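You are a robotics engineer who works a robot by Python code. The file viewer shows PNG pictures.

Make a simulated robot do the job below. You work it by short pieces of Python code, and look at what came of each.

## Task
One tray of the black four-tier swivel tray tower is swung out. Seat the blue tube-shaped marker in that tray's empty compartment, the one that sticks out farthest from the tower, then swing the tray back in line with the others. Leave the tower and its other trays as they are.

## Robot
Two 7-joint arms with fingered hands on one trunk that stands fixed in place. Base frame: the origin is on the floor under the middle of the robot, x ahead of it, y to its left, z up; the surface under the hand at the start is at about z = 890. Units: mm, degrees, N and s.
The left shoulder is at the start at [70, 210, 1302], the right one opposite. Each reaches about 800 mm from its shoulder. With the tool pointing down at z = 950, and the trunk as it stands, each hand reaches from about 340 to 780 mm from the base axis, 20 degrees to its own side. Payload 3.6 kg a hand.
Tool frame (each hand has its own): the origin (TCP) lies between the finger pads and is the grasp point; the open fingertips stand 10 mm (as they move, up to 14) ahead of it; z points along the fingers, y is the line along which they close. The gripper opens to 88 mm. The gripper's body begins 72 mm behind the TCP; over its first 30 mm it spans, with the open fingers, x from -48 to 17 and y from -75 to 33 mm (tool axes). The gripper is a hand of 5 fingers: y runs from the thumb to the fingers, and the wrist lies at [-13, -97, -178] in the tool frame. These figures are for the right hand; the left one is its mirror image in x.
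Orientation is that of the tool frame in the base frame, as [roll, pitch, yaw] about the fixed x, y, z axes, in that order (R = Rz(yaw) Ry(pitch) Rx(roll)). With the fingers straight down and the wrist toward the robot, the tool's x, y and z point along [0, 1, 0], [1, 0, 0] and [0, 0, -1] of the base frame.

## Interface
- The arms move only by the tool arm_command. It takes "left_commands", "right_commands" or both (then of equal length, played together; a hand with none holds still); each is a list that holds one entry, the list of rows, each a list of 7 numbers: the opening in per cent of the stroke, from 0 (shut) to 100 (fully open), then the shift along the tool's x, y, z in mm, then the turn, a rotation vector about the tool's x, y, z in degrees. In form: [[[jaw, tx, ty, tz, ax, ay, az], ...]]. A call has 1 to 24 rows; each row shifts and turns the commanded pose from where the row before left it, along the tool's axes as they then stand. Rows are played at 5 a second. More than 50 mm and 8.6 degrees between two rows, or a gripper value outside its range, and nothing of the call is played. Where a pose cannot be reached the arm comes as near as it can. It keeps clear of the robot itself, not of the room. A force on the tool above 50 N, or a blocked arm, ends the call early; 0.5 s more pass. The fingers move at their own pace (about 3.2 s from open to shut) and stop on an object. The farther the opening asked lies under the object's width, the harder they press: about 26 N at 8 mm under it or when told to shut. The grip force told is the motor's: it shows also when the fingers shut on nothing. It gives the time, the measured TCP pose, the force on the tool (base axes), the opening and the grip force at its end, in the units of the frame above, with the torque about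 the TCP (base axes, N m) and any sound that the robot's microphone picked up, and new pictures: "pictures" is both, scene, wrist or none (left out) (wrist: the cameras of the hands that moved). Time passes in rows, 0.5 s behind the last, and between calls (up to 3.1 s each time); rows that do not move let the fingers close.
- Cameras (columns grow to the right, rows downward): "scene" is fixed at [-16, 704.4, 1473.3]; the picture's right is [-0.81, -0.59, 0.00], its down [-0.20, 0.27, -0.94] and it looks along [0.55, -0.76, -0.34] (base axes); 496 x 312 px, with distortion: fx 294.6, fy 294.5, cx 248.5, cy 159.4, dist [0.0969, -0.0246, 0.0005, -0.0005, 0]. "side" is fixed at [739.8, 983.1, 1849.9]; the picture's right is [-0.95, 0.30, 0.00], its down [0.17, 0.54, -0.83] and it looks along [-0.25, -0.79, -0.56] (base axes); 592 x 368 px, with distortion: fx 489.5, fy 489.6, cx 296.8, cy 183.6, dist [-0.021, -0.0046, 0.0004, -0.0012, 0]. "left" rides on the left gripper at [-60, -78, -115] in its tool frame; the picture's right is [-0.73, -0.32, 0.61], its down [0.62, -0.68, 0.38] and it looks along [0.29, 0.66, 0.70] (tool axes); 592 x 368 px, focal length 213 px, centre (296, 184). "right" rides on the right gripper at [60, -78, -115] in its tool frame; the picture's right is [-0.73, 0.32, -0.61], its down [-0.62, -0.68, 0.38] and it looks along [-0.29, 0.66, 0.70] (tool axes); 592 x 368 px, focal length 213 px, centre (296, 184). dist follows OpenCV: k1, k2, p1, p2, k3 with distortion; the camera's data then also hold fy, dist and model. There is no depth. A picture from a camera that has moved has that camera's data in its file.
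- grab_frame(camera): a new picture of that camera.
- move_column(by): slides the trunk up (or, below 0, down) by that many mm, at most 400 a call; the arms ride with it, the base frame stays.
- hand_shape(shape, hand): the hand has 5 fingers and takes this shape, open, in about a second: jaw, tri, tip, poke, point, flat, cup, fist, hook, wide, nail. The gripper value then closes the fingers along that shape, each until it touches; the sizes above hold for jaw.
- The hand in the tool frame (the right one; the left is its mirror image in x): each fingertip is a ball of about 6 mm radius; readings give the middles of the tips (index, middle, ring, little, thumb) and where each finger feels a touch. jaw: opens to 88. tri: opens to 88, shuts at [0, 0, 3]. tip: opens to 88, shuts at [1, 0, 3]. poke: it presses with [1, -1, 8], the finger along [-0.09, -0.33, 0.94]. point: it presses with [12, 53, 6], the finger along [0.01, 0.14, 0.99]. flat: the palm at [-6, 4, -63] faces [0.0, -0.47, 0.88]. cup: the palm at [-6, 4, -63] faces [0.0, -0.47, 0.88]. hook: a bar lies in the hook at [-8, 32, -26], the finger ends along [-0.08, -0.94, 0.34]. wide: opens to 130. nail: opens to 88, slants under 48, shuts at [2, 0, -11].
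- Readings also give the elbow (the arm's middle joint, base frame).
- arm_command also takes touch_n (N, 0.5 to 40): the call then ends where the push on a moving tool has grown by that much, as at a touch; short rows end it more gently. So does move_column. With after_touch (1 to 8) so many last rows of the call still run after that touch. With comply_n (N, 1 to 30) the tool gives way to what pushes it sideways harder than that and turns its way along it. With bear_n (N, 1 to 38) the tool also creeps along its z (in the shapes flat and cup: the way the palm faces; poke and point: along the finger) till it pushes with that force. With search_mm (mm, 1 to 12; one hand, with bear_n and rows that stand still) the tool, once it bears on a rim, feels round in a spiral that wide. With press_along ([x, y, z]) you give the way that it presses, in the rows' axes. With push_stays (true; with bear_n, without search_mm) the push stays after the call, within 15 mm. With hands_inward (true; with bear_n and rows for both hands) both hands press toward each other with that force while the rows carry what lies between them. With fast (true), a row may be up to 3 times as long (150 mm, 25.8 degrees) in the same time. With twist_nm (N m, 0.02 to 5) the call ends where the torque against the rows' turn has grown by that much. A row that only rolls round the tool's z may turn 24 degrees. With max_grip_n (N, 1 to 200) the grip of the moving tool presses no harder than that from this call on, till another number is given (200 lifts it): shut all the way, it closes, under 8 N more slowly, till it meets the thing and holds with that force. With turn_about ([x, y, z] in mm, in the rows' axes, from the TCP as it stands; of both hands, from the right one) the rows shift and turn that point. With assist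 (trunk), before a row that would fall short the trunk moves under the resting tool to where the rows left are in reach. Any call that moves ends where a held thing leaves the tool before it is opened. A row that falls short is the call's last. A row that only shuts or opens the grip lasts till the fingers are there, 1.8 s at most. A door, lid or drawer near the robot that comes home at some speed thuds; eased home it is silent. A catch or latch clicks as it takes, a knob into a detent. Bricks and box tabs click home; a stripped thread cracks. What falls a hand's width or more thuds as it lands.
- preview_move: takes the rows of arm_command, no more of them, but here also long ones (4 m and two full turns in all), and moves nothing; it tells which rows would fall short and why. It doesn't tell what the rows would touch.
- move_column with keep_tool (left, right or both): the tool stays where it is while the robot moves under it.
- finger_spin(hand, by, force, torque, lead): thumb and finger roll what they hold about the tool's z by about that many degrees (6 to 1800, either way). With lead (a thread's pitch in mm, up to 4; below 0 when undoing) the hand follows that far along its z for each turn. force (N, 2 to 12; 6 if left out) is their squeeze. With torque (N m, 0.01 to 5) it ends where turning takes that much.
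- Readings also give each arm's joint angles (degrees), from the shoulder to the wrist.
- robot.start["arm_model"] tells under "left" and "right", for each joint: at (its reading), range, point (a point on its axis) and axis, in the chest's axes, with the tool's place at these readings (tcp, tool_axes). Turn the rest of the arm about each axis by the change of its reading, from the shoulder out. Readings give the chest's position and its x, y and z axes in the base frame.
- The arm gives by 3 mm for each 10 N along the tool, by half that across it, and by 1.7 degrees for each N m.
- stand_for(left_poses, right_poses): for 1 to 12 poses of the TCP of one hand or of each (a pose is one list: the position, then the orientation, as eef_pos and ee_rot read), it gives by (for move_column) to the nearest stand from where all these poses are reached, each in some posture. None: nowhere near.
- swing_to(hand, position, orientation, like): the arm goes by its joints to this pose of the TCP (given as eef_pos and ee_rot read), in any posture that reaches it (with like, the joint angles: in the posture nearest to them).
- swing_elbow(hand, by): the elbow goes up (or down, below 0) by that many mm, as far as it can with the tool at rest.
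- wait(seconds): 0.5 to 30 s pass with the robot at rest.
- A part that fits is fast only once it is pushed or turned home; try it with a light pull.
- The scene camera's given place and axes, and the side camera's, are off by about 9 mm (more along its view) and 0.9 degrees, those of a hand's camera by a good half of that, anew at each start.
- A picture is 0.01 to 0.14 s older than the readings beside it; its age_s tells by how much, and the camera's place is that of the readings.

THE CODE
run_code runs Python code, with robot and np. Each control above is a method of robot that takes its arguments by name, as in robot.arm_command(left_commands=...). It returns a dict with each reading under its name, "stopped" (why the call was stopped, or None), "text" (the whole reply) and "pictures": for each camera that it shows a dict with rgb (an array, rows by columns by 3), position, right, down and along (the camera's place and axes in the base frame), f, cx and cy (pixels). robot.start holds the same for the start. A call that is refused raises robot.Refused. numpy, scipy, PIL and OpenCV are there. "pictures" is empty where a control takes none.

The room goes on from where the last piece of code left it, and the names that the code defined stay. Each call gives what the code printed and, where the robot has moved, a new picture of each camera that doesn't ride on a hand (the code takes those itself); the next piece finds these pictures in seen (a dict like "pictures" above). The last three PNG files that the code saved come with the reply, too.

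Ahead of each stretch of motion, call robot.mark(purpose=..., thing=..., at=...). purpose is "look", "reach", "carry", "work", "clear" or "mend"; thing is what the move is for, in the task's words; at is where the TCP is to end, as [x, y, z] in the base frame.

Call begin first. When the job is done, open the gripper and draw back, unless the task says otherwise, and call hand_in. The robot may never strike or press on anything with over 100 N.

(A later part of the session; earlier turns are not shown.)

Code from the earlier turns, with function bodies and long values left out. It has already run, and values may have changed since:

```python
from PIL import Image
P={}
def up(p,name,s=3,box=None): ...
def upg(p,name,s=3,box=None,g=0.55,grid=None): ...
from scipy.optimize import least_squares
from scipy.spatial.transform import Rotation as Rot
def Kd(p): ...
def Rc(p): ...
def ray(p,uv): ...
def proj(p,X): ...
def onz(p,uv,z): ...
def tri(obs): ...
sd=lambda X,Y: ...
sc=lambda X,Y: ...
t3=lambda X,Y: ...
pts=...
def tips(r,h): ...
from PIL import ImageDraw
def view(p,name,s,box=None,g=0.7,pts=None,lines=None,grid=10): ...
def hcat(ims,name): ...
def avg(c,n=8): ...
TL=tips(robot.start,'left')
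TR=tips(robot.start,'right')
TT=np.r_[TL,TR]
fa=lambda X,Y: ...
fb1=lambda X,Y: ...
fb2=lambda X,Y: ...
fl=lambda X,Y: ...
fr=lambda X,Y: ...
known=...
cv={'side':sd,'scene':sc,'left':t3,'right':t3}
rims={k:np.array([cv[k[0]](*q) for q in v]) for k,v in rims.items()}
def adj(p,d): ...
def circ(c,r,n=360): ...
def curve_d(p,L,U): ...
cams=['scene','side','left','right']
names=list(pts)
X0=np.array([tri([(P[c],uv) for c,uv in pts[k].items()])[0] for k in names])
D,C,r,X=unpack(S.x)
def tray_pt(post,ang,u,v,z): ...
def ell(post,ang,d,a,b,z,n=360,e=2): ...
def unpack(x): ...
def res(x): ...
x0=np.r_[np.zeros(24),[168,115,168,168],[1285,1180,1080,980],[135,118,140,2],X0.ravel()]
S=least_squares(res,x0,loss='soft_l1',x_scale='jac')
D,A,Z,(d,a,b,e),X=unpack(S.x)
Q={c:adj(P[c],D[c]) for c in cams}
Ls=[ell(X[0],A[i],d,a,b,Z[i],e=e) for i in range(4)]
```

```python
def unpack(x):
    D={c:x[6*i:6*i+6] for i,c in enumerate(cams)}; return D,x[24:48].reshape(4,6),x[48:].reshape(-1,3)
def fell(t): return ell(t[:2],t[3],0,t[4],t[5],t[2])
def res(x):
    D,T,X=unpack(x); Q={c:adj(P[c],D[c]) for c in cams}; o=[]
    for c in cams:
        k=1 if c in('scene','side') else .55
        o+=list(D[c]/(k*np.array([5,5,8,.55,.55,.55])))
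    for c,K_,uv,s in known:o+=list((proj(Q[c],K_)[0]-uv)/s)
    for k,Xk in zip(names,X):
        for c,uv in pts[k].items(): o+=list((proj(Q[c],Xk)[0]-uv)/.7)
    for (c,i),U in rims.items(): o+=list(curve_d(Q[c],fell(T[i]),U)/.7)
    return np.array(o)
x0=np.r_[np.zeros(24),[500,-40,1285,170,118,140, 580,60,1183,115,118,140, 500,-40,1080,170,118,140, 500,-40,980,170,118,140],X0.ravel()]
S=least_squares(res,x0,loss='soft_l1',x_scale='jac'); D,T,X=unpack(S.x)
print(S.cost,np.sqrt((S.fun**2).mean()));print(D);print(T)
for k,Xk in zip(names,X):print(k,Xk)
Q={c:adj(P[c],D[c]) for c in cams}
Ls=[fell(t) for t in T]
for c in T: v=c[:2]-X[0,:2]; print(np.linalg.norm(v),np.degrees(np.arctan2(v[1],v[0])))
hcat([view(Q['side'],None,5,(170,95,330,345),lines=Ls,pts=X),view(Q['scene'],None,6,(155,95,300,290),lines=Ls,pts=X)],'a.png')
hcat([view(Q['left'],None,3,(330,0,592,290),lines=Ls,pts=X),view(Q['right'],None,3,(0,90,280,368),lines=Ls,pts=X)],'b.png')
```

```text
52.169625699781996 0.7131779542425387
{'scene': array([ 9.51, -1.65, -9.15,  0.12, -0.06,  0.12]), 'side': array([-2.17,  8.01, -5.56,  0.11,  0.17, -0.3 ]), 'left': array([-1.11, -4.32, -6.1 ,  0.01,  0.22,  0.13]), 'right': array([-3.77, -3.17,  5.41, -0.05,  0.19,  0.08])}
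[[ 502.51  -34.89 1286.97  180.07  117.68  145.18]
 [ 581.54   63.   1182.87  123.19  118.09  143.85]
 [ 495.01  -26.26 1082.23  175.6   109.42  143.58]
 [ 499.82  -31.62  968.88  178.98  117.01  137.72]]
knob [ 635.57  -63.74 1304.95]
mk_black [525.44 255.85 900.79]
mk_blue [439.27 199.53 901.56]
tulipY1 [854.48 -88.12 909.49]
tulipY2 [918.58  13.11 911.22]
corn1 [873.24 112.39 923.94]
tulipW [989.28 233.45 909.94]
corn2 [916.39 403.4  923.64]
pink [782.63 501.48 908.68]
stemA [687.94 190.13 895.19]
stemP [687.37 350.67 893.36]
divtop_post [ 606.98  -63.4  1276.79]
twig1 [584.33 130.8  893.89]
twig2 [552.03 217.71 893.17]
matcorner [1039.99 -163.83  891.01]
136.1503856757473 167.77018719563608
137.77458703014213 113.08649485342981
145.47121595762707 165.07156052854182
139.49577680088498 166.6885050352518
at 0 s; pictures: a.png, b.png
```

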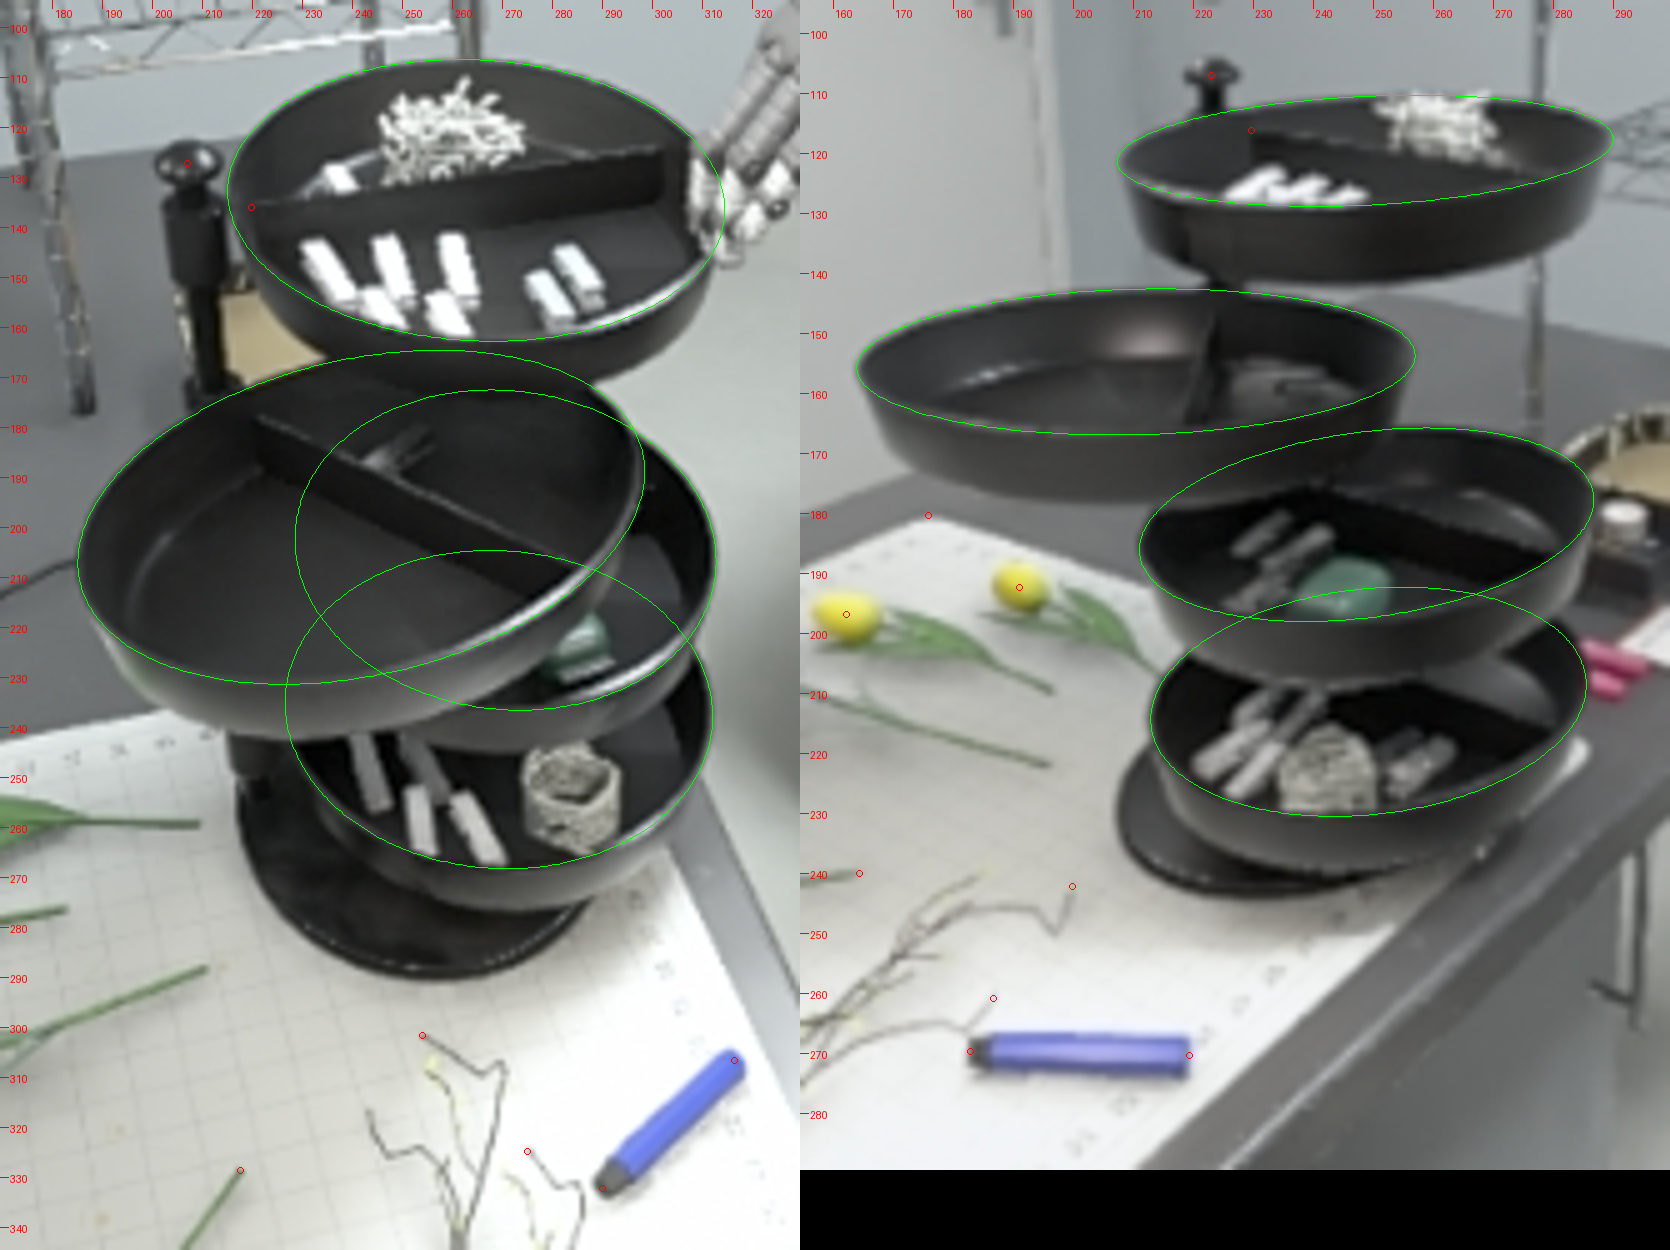

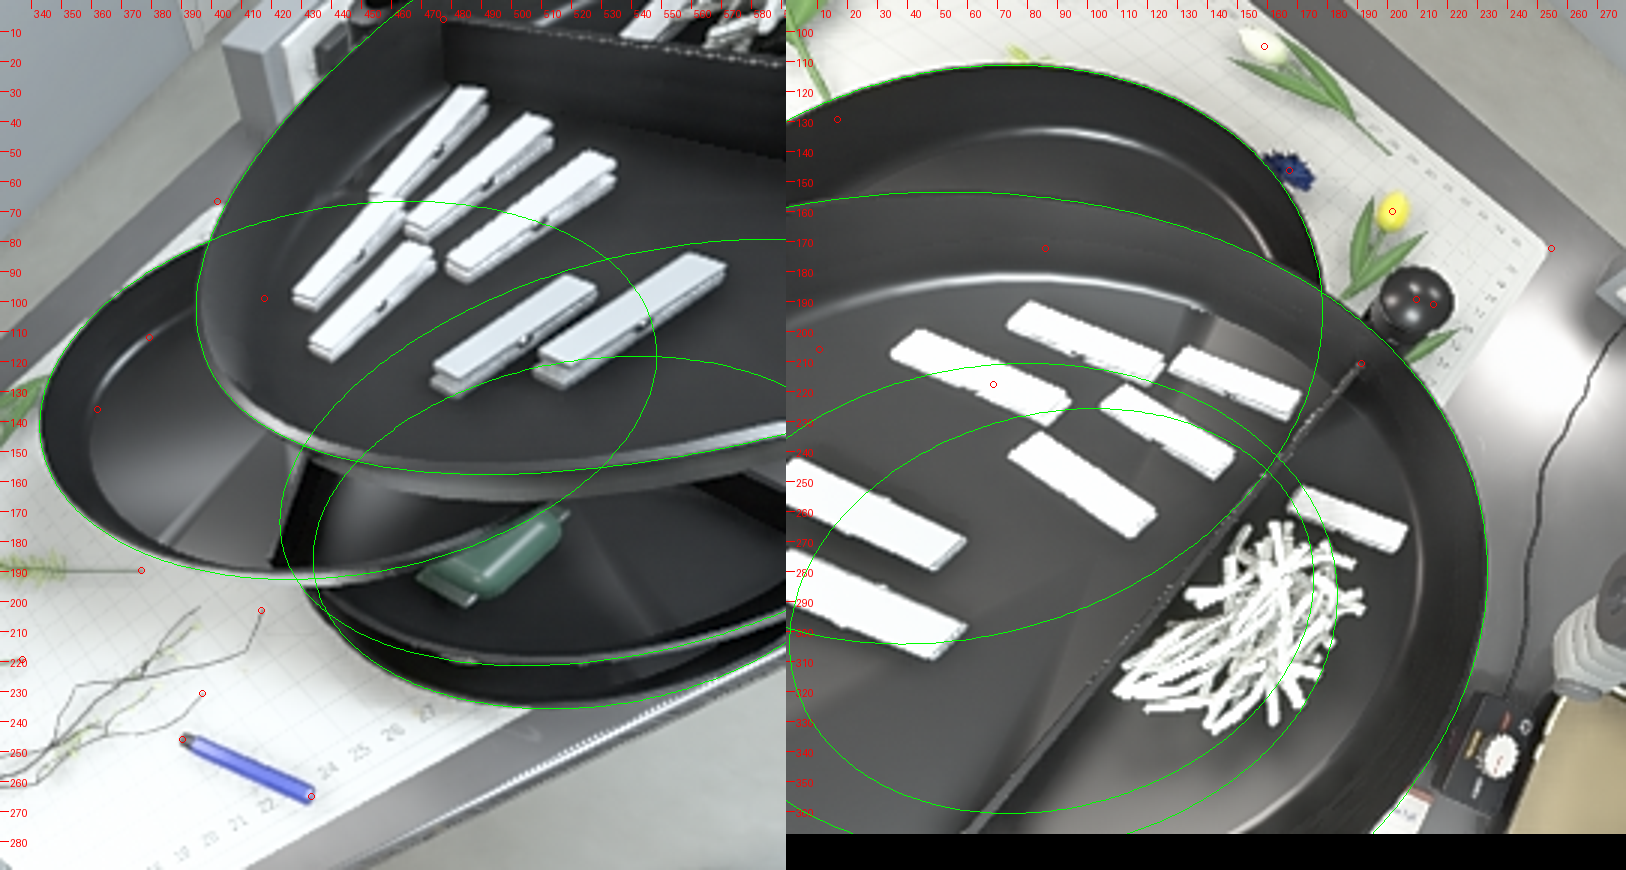

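```python
def ell2(post,ang,sh,z,sa=0,n=360):
    du,dv,a,b=sh; t=np.linspace(0,2*np.pi,n+1)
    return tray_pt(post,ang,du+(a-sa)*np.cos(t),dv+(b-sa)*np.sin(t),z)
def unpack(x):
    D={c:x[6*i:6*i+6] for i,c in enumerate(cams)}; return D,x[24:28],x[28]-x[29]*np.arange(4),x[30:34],x[34:].reshape(-1,3)
def res(x):
    D,A,Z,sh,X=unpack(x); Q={c:adj(P[c],D[c]) for c in cams}; o=[]
    for c in cams:
        k=1 if c in('scene','side') else .55
        o+=list(D[c]/(k*np.array([5,5,8,.55,.55,.55])))
    for c,K_,uv,s in known:o+=list((proj(Q[c],K_)[0]-uv)/s)
    for k,Xk in zip(names,X):
        for c,uv in pts[k].items(): o+=list((proj(Q[c],Xk)[0]-uv)/.7)
    for (c,i),U in rims.items(): o+=list(curve_d(Q[c],ell2(X[0],A[i],sh,Z[i]),U)/.7)
    return np.array(o)
x0=np.r_[np.zeros(24),[180,124,180,180],1286,104,[134,-27,118,144],X0.ravel()]
S=least_squares(res,x0,loss='soft_l1',x_scale='jac'); D,A,Z,sh,X=unpack(S.x)
print(S.cost,np.sqrt((S.fun**2).mean()));print(D);print(A,Z,sh)
for k,Xk in zip(names,X):print(k,Xk)
Q={c:adj(P[c],D[c]) for c in cams}; post=X[0,:2].copy()
# floor edge (highlight of the fillet) and underside
fl_pts={('right',0):[(0,600),(100,562),(230,546),(330,556),(415,580),(628,790),(630,880),(590,980),(540,1045),(460,1095)],('right',1):[(200,411),(280,402),(360,425),(440,475),(485,525)],('left',1):[(1170,318),(1120,352),(1092,388),(1078,440),(1095,497)]}
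def r2(x):
    return np.concatenate([curve_d(Q[c],ell2(post,A[i],sh,Z[i]-x[0],x[1]),np.array(U)/3) for (c,i),U in fl_pts.items()]+[curve_d(Q['side'],ell2(post,A[1],sh,Z[1]-x[0],x[1]),np.array([sd(360,660),sd(290,700),sd(230,755),sd(195,810),sd(183,865)])),curve_d(Q['scene'],ell2(post,A[1],sh,Z[1]-x[0],x[1]),np.array([sc(222,510),sc(260,499),sc(300,492),sc(450,477)]))])
s2=least_squares(r2,[35,12]);print('floor',s2.x,s2.fun)
def r3(x):
    return np.r_[curve_d(Q['scene'],ell2(post,A[1],sh,Z[1]-x[0],x[1]),np.array([sc(150,625),sc(250,658),sc(400,672),sc(550,665),sc(680,640)])),curve_d(Q['side'],ell2(post,A[1],sh,Z[1]-x[0],x[1]),np.array([sd(200,965),sd(290,1015),sd(420,1037),sd(560,1020),sd(700,965)])),curve_d(Q['scene'],ell2(post,A[0],sh,Z[0]-x[0],x[1]),np.array([sc(500,350),sc(650,378),sc(800,378),sc(930,355),sc(1020,315)]))]
s3=least_squares(r3,[40,12]);print('under',s3.x,s3.fun)
Ls=[ell2(post,A[i],sh,Z[i]) for i in range(4)]+[ell2(post,A[1],sh,Z[1]-s2.x[0],s2.x[1])]+[tray_pt(post,A[i],[25,245],[0,0],Z[i]-9) for i in range(4)]
hcat([view(Q['side'],None,5,(170,95,330,345),lines=Ls,pts=X),view(Q['scene'],None,6,(155,95,300,290),lines=Ls,pts=X)],'a.png')
hcat([view(Q['side'],None,12,(280,295,330,345),g=1),view(Q['scene'],None,12,(175,250,230,290),g=1),view(Q['left'],None,10,(380,230,445,280),g=1)],'b.png')
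```

```text
65.18030697645028 0.8436332593207626
{'scene': array([ 9.65, -1.15, -9.01,  0.16, -0.08,  0.11]), 'side': array([-1.23,  8.23, -5.3 ,  0.13,  0.1 , -0.27]), 'left': array([-1.15, -4.12, -6.53,  0.08,  0.26,  0.1 ]), 'right': array([-4.1 , -3.16,  5.13, -0.06,  0.28,  0.08])}
[179.77 125.07 178.66 179.83] [1287.32 1182.49 1077.66  972.83] [133.39 -27.94 118.03 144.91]
knob [ 635.43  -63.53 1305.3 ]
mk_black [525.84 255.22 900.39]
mk_blue [439.59 198.83 901.13]
tulipY1 [855.25 -88.77 909.53]
tulipY2 [919.31  12.46 911.18]
corn1 [873.89 111.81 923.87]
tulipW [990.22 232.81 909.67]
corn2 [917.31 402.94 923.23]
pink [783.45 501.08 908.12]
stemA [688.5  189.4  894.83]
stemP [688.02 350.13 892.88]
divtop_post [ 606.81  -63.75 1277.32]
twig1 [584.82 129.96 893.44]
twig2 [552.47 217.01 892.75]
matcorner [1040.99 -164.78  890.97]
floor [35.85 19.45] [-2.65 -0.1   1.02  0.8   0.47  0.8   0.54  0.28  1.11 -2.13 -1.11  0.25 -1.53 -0.53  3.11  0.58  0.81  0.12 -0.76  0.14  0.05  0.34  0.29  0.19
  0.03  0.2   0.26  0.1   0.1 ]
under [40.51 12.4 ] [-0.14 -0.09 -0.15 -0.21 -0.35 -0.27 -0.5   0.27  0.69  0.72 -0.4  -0.09  0.44  0.26 -0.5 ]
at 0 s; pictures: a.png, b.png
```

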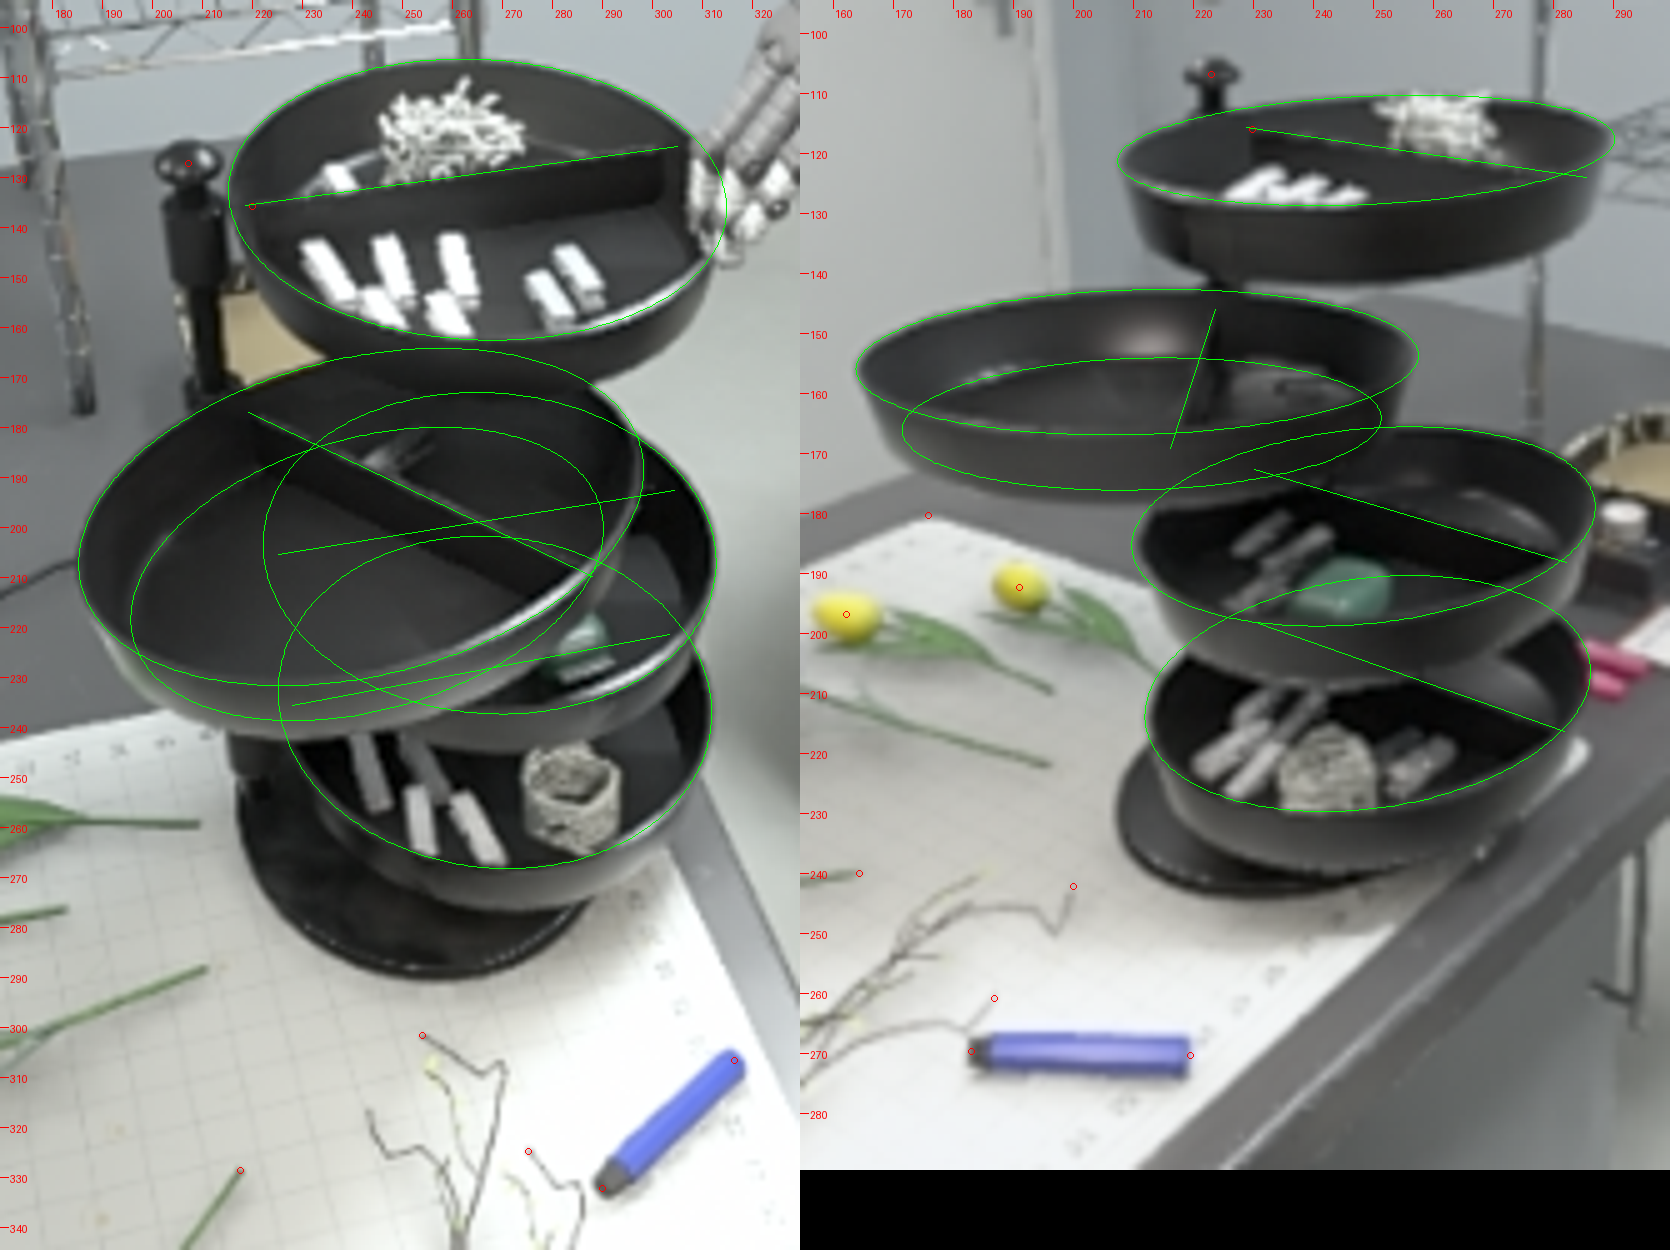

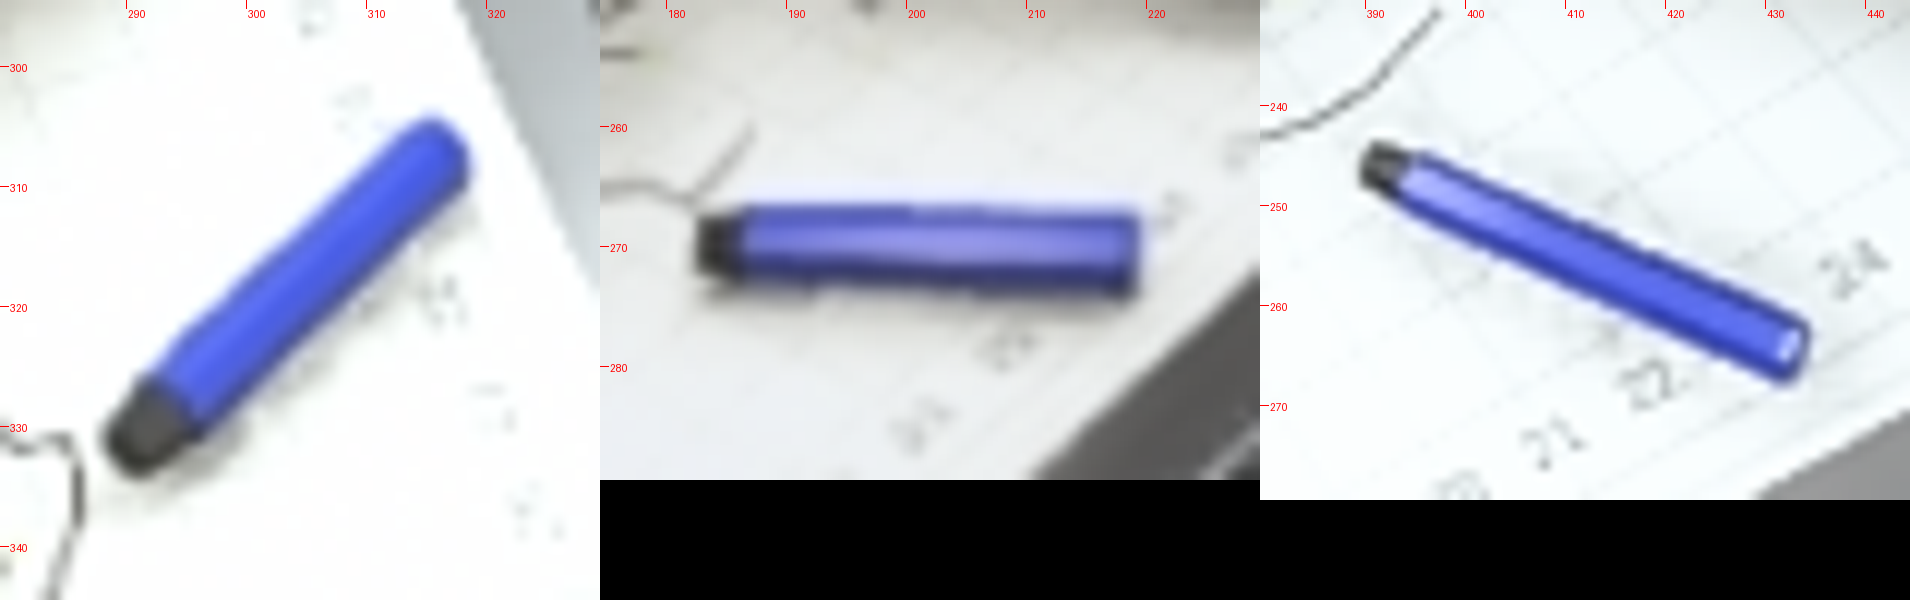

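```python
from scipy.interpolate import PchipInterpolator, CubicSpline
from scipy.spatial.transform import Slerp
def Rdown(yaw_y,tilt=0,tdir=None):
    # tool y heading yaw_y; fingers tilted by 'tilt' toward heading tdir
    c,s=np.cos(np.radians(yaw_y)),np.sin(np.radians(yaw_y))
    R=np.array([[-s,c,0],[c,s,0],[0,0,-1.]]).T
    if tilt:
        t=np.radians(yaw_y if tdir is None else tdir); ax=np.cross([0,0,-1.],[np.cos(t),np.sin(t),0])
        R=Rot.from_rotvec(ax*np.radians(tilt)).as_matrix()@R
    return R
def pose(r,h='left'): return np.array(r[h+'_eef_pos'],float),Rot.from_euler('xyz',r[h+'_ee_rot'],degrees=True).as_matrix()
def to_rows(p0,R0,traj):
    rows=[]
    for p,R,j in traj:
        rows.append([float(j)]+[float(v) for v in R0.T@(p-p0)]+[float(v) for v in Rot.from_matrix(R0.T@R).as_rotvec(degrees=True)]); p0,R0=p,R
    return rows
def path(way,n,ease=.6):
    Pw=np.array([w[0] for w in way],float); Rs=Rot.from_matrix([w[1] for w in way]); J=[w[2] for w in way]
    ds=np.maximum(np.linalg.norm(np.diff(Pw,axis=0),axis=1),5.5*np.degrees((Rs[:-1].inv()*Rs[1:]).magnitude()))
    s=np.r_[0,np.cumsum(ds)];s/=s[-1]
    t=np.arange(1,n+1)/n; t=np.clip(t-ease*np.sin(2*np.pi*t)/(2*np.pi),0,1)
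    pp=PchipInterpolator(s,Pw)(t); rr=Slerp(s,Rs)(t).as_matrix(); jj=np.interp(t,s,J)
    return list(zip(pp,rr,jj))
def chk(rows):
    a=np.array(rows); print(len(rows),'rows, max step',np.linalg.norm(a[:,1:4],axis=1).max().round(1),np.linalg.norm(a[:,4:],axis=1).max().round(1))
def show(r,h='left'):
    print('stopped',r['stopped']); print('\n'.join(l for l in r['text'].split('\n') if not l.startswith('right' if h=='left' else 'left')))
mk=np.array([482.7,227,900.7]); yawg=33.2-90
p0,R0=pose(robot.start)
way=[(p0,R0,100),([438,265,1230],Rdown(-28),70),([458,258,1080],Rdown(-50),52),([482.7,227,955],Rdown(yawg),48)]
tr1=path(way,18); rows1=to_rows(p0,R0,tr1); chk(rows1)
print(robot.preview_move(left_commands=[rows1])['text'])
# whole job as long rows
key=[(np.array(w[0],float),w[1],w[2]) for w in way[1:]]+[(np.array(q,float),R,20) for q,R in [([482.7,227,903],Rdown(yawg)),([470,250,1080],Rdown(-60)),([490,250,1230],Rdown(-65)),([620,112,1230],Rdown(-78)),([620,112,1157],Rdown(-78)),([620,112,1215],Rdown(-78)),([705,180,1215],Rdown(-50)),([705,180,1165],Rdown(-50)),([600,185,1165],Rdown(-65,15)),([497,135,1160],Rdown(-80,30))]]
print(robot.preview_move(left_commands=[to_rows(p0,R0,key)])['text'])
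```

```text
18 rows, max step 40.8 6.0
left hand would fall short: row 18 (row 18: joint 1, 5 at its end (1 is at the shoulder); short by 10.0 mm and 0.0 degrees; another posture of the arm reaches the last pose; with assist the robot looks for a place from which the rows are in reach)
left fingertips at the last pose, as now bent (base frame): [[503.0, 183.0, 952.0], [516.0, 189.0, 951.0], [527.0, 197.0, 954.0], [537.0, 206.0, 970.0], [454.0, 268.0, 953.0]]
left hand would fall short: row 3, 4, 5, 7, 8, 9, 10, 11, 12, 13 (row 3: joint 1, 5 at its end (1 is at the shoulder); short by 10.0 mm and 1.0 degrees; another posture of the arm reaches the last pose; with assist the robot looks for a place from which the rows are in reach)
left fingertips at the last pose, as now bent (base frame): [[498.0, 90.0, 1182.0], [512.0, 92.0, 1181.0], [525.0, 95.0, 1184.0], [536.0, 107.0, 1197.0], [488.0, 176.0, 1133.0]]
at 0 s; pictures: scene, side
```

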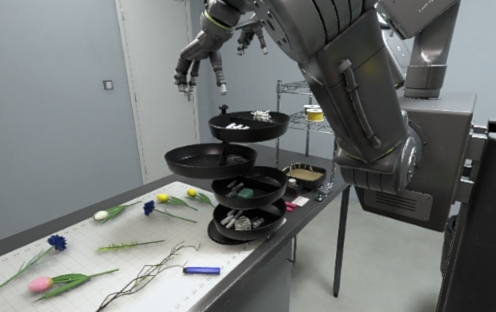

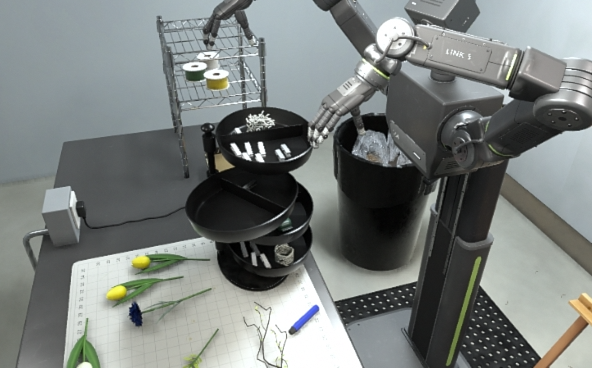

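```python
AM=robot.start['arm_model']['left']; q0=np.array(AM['at']); lim=np.array(AM['range'])
AP=np.array(AM['point']);AX=np.array(AM['axis']);AX/=np.linalg.norm(AX,axis=1)[:,None]
chest=np.array(robot.start['chest position']);CR=np.array(robot.start['chest axes']).T
def rodr(a,t):
    K=np.array([[0,-a[2],a[1]],[a[2],0,-a[0]],[-a[1],a[0],0]]);return np.eye(3)+np.sin(t)*K+(1-np.cos(t))*K@K
def fk(q,dz=0,jac=False):
    R=CR.copy();t=chest+[0,0,dz];Ps=[];As=[]
    for i in range(7):
        Ps.append(R@AP[i]+t);As.append(R@AX[i])
        Ri=rodr(AX[i],np.radians(q[i]-q0[i])); t=t+R@(AP[i]-Ri@AP[i]);R=R@Ri
    p=R@np.array(AM['tcp'])+t; Rt=R@np.array(AM['tool_axes']).T
    if jac:
        As=np.array(As); return p,Rt,np.r_[np.cross(As,p-np.array(Ps)).T,200*As.T]
    return p,Rt,np.array(Ps)
print(fk(q0))
def ik(p,R,q,dz=0,it=60):
    q=np.array(q,float)
    for k in range(it):
        pp,RR,J=fk(q,dz,True); e=np.r_[p-pp,200*Rot.from_matrix(R@RR.T).as_rotvec()]
        if np.linalg.norm(e)<.2:break
        free=np.ones(7,bool)
        for _ in range(3):
            Jf=J*free; dq=np.degrees(Jf.T@np.linalg.solve(Jf@Jf.T+100*np.eye(6),e))
            bad=((q<=lim[:,0])&(dq<0))|((q>=lim[:,1])&(dq>0))
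            if not bad.any():break
            free&=~bad
        q=np.clip(q+dq*min(1,25/max(abs(dq).max(),1e-6)),lim[:,0],lim[:,1])
    return q,np.linalg.norm(e)
marg=lambda q:np.minimum(q-lim[:,0],lim[:,1]-q).min()
rng=np.random.default_rng(0)
def sols(p,R,n=150,dz=0):
    out={}
    for i in range(n):
        q,e=ik(np.array(p,float),R,rng.uniform(lim[:,0],lim[:,1]),dz)
        if e<1:
            k=(bool(q[1]>90),bool(q[5]>0),bool(q[4]>0),bool(q[2]>0))
            if k not in out or marg(q)>marg(out[k]):out[k]=q
    return out
for nm,p,R in [('start',p0,R0),('grasp',[483,227,903],Rdown(yawg)),('place-57',[620,112,1157],Rdown(-57)),('place-78',[620,112,1157],Rdown(-78)),('push0',[705,180,1165],Rdown(-45)),('push1',[497,135,1160],Rdown(-80,30))]:
    print(nm)
    for k,q in sorted(sols(p,R).items()):print('  ',k,q.round(0),'m',marg(q).round(0),'elbow',fk(q)[2][3].round(0))
```

```text
(array([ 423.69,  234.05, 1395.54]), array([[-0.,  1.,  0.],
       [ 1.,  0., -0.],
       [-0.,  0., -1.]]), array([[  70.38,  142.39, 1301.37],
       [  70.38,  210.39, 1301.33],
       [  72.62,  278.63, 1363.08],
       [ 101.56,  426.13, 1519.13],
       [ 180.43,  378.95, 1551.88],
       [ 326.48,  246.86, 1573.24],
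       [ 359.68,  246.83, 1529.37]]))
start
   (False, False, True, False) [ 167.   54. -128.  112.  110.  -79.   48.] m 2.0 elbow [ 132.  444. 1492.]
   (False, True, False, False) [ 168.   54. -129.  112.  -70.   78. -132.] m 2.0 elbow [ 131.  444. 1493.]
   (True, False, True, True) [ -1. 134.  35. 112. 119. -68.  43.] m 13.0 elbow [  98.  419. 1527.]
   (True, True, False, True) [  -1.  134.   35.  112.  -61.   68. -137.] m 13.0 elbow [  98.  419. 1526.]
grasp
   (False, False, False, True) [  96.  -15.  144.   96.  -64.  -68. -152.] m 3.0 elbow [ 372.  148. 1311.]
   (False, False, True, False) [ 53.  60. -82.  96.  88. -34. -30.] m 47.0 elbow [ 216.  462. 1198.]
   (False, True, False, False) [  23.   50.  -38.   96. -107.   55.  145.] m 26.0 elbow [ 175.  433. 1116.]
   (False, True, True, True) [ 95. -17. 141.  96. 118.  70.  30.] m 6.0 elbow [ 370.  137. 1303.]
place-57
   (False, False, True, False) [ 105.   34. -109.   75.  120.  -48.  -25.] m 33.0 elbow [ 333.  359. 1363.]
   (False, True, False, False) [ 113.   31. -123.   75.  -47.   42.  149.] m 23.0 elbow [ 331.  346. 1393.]
place-78
   (False, False, False, True) [ 118.  -18.  146.   62. -101.  -78. -109.] m 1.0 elbow [ 344.  130. 1419.]
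   (False, False, True, False) [ 108.   27. -120.   62.  147.  -58.  -62.] m 17.0 elbow [ 347.  325. 1376.]
   (False, True, False, False) [ 103.   29. -109.   62.  -44.   61.  123.] m 20.0 elbow [ 348.  333. 1355.]
   (False, True, True, True) [118. -19. 145.  62.  80.  79.  70.] m 2.0 elbow [ 344.  128. 1418.]
push0
   (False, False, False, True) [109. -10. 135.  42. -97. -66. -77.] m 12.0 elbow [ 367.  176. 1379.]
   (False, False, True, False) [ 103.   24. -115.   43.  134.  -54.  -37.] m 27.0 elbow [ 358.  309. 1353.]
   (False, True, False, False) [ 104.   23. -119.   43.  -42.   53.  142.] m 28.0 elbow [ 357.  307. 1359.]
   (False, True, True, True) [108. -11. 134.  43.  84.  67. 103.] m 12.0 elbow [ 367.  175. 1378.]
push1
   (False, False, False, False) [ 125.   50. -146.  102. -163.  -40. -109.] m 1.0 elbow [ 255.  436. 1402.]
   (False, False, True, False) [ 59.  59. -56. 102. 127. -53. -57.] m 28.0 elbow [ 233.  460. 1223.]
   (False, True, False, False) [  97.   62. -106.  102.  -22.   41.  102.] m 40.0 elbow [ 240.  468. 1315.]
   (False, True, True, False) [ 117.   56. -133.  102.    2.   39.   83.] m 14.0 elbow [ 248.  453. 1370.]
   (True, False, False, True) [ -51.  134.   26.  102. -152.  -42. -117.] m 12.0 elbow [ 260.  420. 1423.]
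   (True, True, False, True) [-66. 123.  52. 102.  -3.  39.  87.] m 0.0 elbow [ 246.  457. 1360.]
   (True, True, True, True) [-52. 133.  29. 102.  24.  41.  66.] m 14.0 elbow [ 258.  427. 1415.]
at 0 s; pictures: none, as the robot has not moved
```

```python
off=p0-fk(q0)[0]
def tower_pts(ang=None,skip=()):
    o=[]
    for i in range(4):
        if i in skip: continue
        an=A[i] if (i!=1 or ang is None) else ang
        for dz,sa in [(0,0),(13,3.5),(26,7),(40,11),(0,30),(0,60)]: o.append(ell2(post,an,sh,Z[i]-dz,sa,120))
    return np.concatenate(o)
TP=tower_pts()
def hand_spheres(w=88):
    h=w/2+6
    S=[([-5,h,3],8),([9,h,3],8),([23,h,0],8),([36,h,-14],8),([0,-h,2],8),([-8,(h+45)/2,-22],10),([12,(h+55)/2,-22],10),([36,(h+50)/2,-30],10),([-6,30,-62],14),([32,30,-62],14),([0,-(h+45)/2,-30],11),([0,-35,-70],20),([13,-5,-90],35),([13,-45,-118],40),([13,-97,-178],50),([-60,-78,-115],20)]
    return np.array([s[0] for s in S],float),np.array([s[1] for s in S])
def clear(p,R,w=88,TP=TP):
    c,r=hand_spheres(w);W=p+c@R.T
    d=np.linalg.norm(W[:,None]-TP[None],axis=2).min(1)-r
    return d.min().round(0),int(d.argmin())
for tgt in [[482.7,227,965],[465,252,1000]]:
  for like in [[53,60,-82,96,88,-34,-30],[40,62,-60,96,88,-34,-30]]:
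    q1,e=ik(np.array(tgt)-off,Rdown(yawg),like);print(tgt,q1.round(0),e)
    for t in np.linspace(0,1,11):
        p,R,Ps=fk(q0+(q1-q0)*t);p=p+off;print('  ',round(t,1),p.round(0),R[:,2].round(2),clear(p,R),'elbow',Ps[3].round(0))
```

```text
[482.7, 227, 965] [ 58.  64. -81. 104.  87. -40. -25.] 0.09409976019719016
   0.0 [ 427.  235. 1404.] [ 0. -0. -1.] (np.float64(159.0), 0) elbow [ 102.  426. 1519.]
   0.1 [ 438.  299. 1388.] [ 0.03 -0.04 -1.  ] (np.float64(202.0), 0) elbow [  84.  453. 1490.]
   0.2 [ 446.  352. 1358.] [ 0.04 -0.08 -1.  ] (np.float64(241.0), 0) elbow [  72.  477. 1456.]
   0.3 [ 451.  391. 1314.] [ 0.04 -0.12 -0.99] (np.float64(242.0), 0) elbow [  67.  495. 1419.]
   0.4 [ 457.  411. 1261.] [ 0.03 -0.14 -0.99] (np.float64(233.0), 0) elbow [  69.  508. 1381.]
   0.5 [ 465.  413. 1204.] [ 0.01 -0.16 -0.99] (np.float64(217.0), 0) elbow [  79.  516. 1343.]
   0.6 [ 473.  397. 1146.] [-0.02 -0.17 -0.99] (np.float64(194.0), 5) elbow [  95.  517. 1308.]
   0.7 [ 481.  365. 1091.] [-0.04 -0.15 -0.99] (np.float64(167.0), 5) elbow [ 118.  514. 1276.]
   0.8 [ 486.  322. 1043.] [-0.05 -0.12 -0.99] (np.float64(138.0), 8) elbow [ 145.  505. 1251.]
   0.9 [ 487.  274. 1001.] [-0.04 -0.06 -1.  ] (np.float64(111.0), 8) elbow [ 176.  492. 1232.]
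   1.0 [483. 227. 965.] [ 0. -0. -1.] (np.float64(64.0), 5) elbow [ 208.  474. 1221.]
[482.7, 227, 965] [ 45.  62. -63. 104.  83. -46. -26.] 0.16776453636616842
   0.0 [ 427.  235. 1404.] [ 0. -0. -1.] (np.float64(159.0), 0) elbow [ 102.  426. 1519.]
   0.1 [ 439.  295. 1388.] [ 0.02 -0.03 -1.  ] (np.float64(198.0), 0) elbow [  88.  454. 1490.]
   0.2 [ 447.  346. 1358.] [ 0.03 -0.06 -1.  ] (np.float64(234.0), 0) elbow [  79.  477. 1456.]
   0.3 [ 453.  384. 1316.] [ 0.03 -0.08 -1.  ] (np.float64(235.0), 0) elbow [  75.  495. 1419.]
   0.4 [ 459.  407. 1264.] [ 0.01 -0.1  -0.99] (np.float64(228.0), 0) elbow [  77.  508. 1380.]
   0.5 [ 465.  412. 1208.] [-0.01 -0.11 -0.99] (np.float64(215.0), 0) elbow [  85.  516. 1341.]
   0.6 [ 472.  400. 1150.] [-0.03 -0.11 -0.99] (np.float64(195.0), 5) elbow [  99.  517. 1304.]
   0.7 [ 479.  372. 1095.] [-0.05 -0.1  -0.99] (np.float64(172.0), 5) elbow [ 118.  513. 1269.]
   0.8 [ 484.  331. 1045.] [-0.05 -0.08 -1.  ] (np.float64(143.0), 8) elbow [ 141.  504. 1238.]
   0.9 [ 486.  282. 1002.] [-0.04 -0.04 -1.  ] (np.float64(116.0), 8) elbow [ 168.  489. 1212.]
   1.0 [483. 227. 965.] [ 0.  0. -1.] (np.float64(65.0), 5) elbow [ 196.  470. 1193.]
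[465, 252, 1000] [ 60.  71. -79. 109.  92. -42. -27.] 0.002431160072752316
   0.0 [ 427.  235. 1404.] [ 0. -0. -1.] (np.float64(159.0), 0) elbow [ 102.  426. 1519.]
   0.1 [ 435.  295. 1388.] [ 0.02 -0.03 -1.  ] (np.float64(199.0), 0) elbow [  83.  451. 1493.]
   0.2 [ 439.  345. 1360.] [ 0.03 -0.05 -1.  ] (np.float64(233.0), 0) elbow [  70.  473. 1463.]
   0.3 [ 442.  382. 1320.] [ 0.02 -0.08 -1.  ] (np.float64(239.0), 0) elbow [  63.  490. 1430.]
   0.4 [ 445.  403. 1273.] [ 0.01 -0.1  -0.99] (np.float64(231.0), 0) elbow [  62.  504. 1395.]
   0.5 [ 450.  407. 1221.] [-0.01 -0.12 -0.99] (np.float64(216.0), 0) elbow [  69.  513. 1360.]
   0.6 [ 456.  395. 1169.] [-0.02 -0.13 -0.99] (np.float64(195.0), 5) elbow [  82.  517. 1328.]
   0.7 [ 462.  370. 1120.] [-0.04 -0.12 -0.99] (np.float64(168.0), 5) elbow [ 101.  517. 1298.]
   0.8 [ 467.  335. 1074.] [-0.04 -0.09 -0.99] (np.float64(142.0), 5) elbow [ 125.  512. 1274.]
   0.9 [ 468.  294. 1035.] [-0.03 -0.05 -1.  ] (np.float64(116.0), 8) elbow [ 152.  504. 1255.]
   1.0 [ 465.  252. 1000.] [ 0. -0. -1.] (np.float64(93.0), 0) elbow [ 181.  492. 1243.]
[465, 252, 1000] [ 45.  70. -61. 109.  88. -48. -27.] 0.0015546929575606808
   0.0 [ 427.  235. 1404.] [ 0. -0. -1.] (np.float64(159.0), 0) elbow [ 102.  426. 1519.]
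   0.1 [ 436.  290. 1387.] [ 0.01 -0.02 -1.  ] (np.float64(193.0), 0) elbow [  88.  451. 1493.]
   0.2 [ 441.  337. 1359.] [ 0.02 -0.04 -1.  ] (np.float64(225.0), 0) elbow [  78.  473. 1463.]
   0.3 [ 445.  373. 1321.] [ 0.01 -0.05 -1.  ] (np.float64(230.0), 0) elbow [  72.  491. 1430.]
   0.4 [ 448.  395. 1275.] [-0.   -0.07 -1.  ] (np.float64(222.0), 0) elbow [  73.  504. 1395.]
   0.5 [ 453.  402. 1225.] [-0.02 -0.08 -1.  ] (np.float64(210.0), 0) elbow [  78.  513. 1360.]
   0.6 [ 457.  394. 1174.] [-0.04 -0.08 -1.  ] (np.float64(192.0), 5) elbow [  89.  517. 1326.]
   0.7 [ 462.  373. 1123.] [-0.05 -0.07 -1.  ] (np.float64(169.0), 5) elbow [ 104.  517. 1293.]
   0.8 [ 466.  340. 1077.] [-0.05 -0.05 -1.  ] (np.float64(146.0), 5) elbow [ 124.  512. 1264.]
   0.9 [ 467.  299. 1036.] [-0.03 -0.03 -1.  ] (np.float64(120.0), 8) elbow [ 147.  502. 1239.]
   1.0 [ 465.  252. 1000.] [ 0.  0. -1.] (np.float64(93.0), 0) elbow [ 173.  489. 1219.]
at 0 s; pictures: none, as the robot has not moved
```

```python
eul=lambda R:[float(v) for v in Rot.from_matrix(R).as_euler('xyz',degrees=True)]
robot.mark(purpose='reach',thing='blue tube-shaped marker',at=[483,227,903])
r=robot.swing_to(hand='left',position=[478,234,980],orientation=eul(Rdown(yawg)),like=[55,66,-76,106,89,-41,-26])
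show(r); r_above=r
P2={c:avg(c,4) for c in ['left','scene','side']}; Q2={c:adj(P2[c],D[c]) for c in P2}
T2=tips(r,'left')
view(Q2['left'],'a.png',3,pts=np.r_[X,T2],g=1,lines=Ls[:4])
hcat([view(Q2['side'],None,7,(250,230,360,350),g=1,pts=np.r_[X,T2]),view(Q2['scene'],None,7,(140,180,250,300),g=1,pts=np.r_[X,T2])],'b.png')
```

```text
stopped None
t: 3.0
left_eef_pos: [478.4, 234.1, 980.4]
left_ee_rot: [-180.0, 0.1, 33.1]
left_ft_force: [0.5, -1.2, -0.3]
left_moment: [0.02, 0.0, 0.02]
left_width: 87.8
left_grasp_force: 0.1
left_shape: jaw
left_fingertips: [[-5.1, 49.2, 2.1], [9.5, 50.2, 2.9], [23.1, 50.0, 1.3], [36.5, 48.2, -15.8], [0.3, -50.2, 0.4]]
left_joint angles: [57.2, 66.2, -77.4, 105.3, 88.2, -41.9, -25.6]
left_elbow: [198.3, 480.4, 1227.2]
trunk travel left (down, up): [-838.0, 102.0]
chest position: [3.7, 1.2, 1310.1]
chest axes: [[1.0, 0.0, -0.0026], [0.0, 1.0, -0.0008], [0.0026, 0.0008, 1.0]]
at 3 s; pictures: scene, side, a.png, b.png
```

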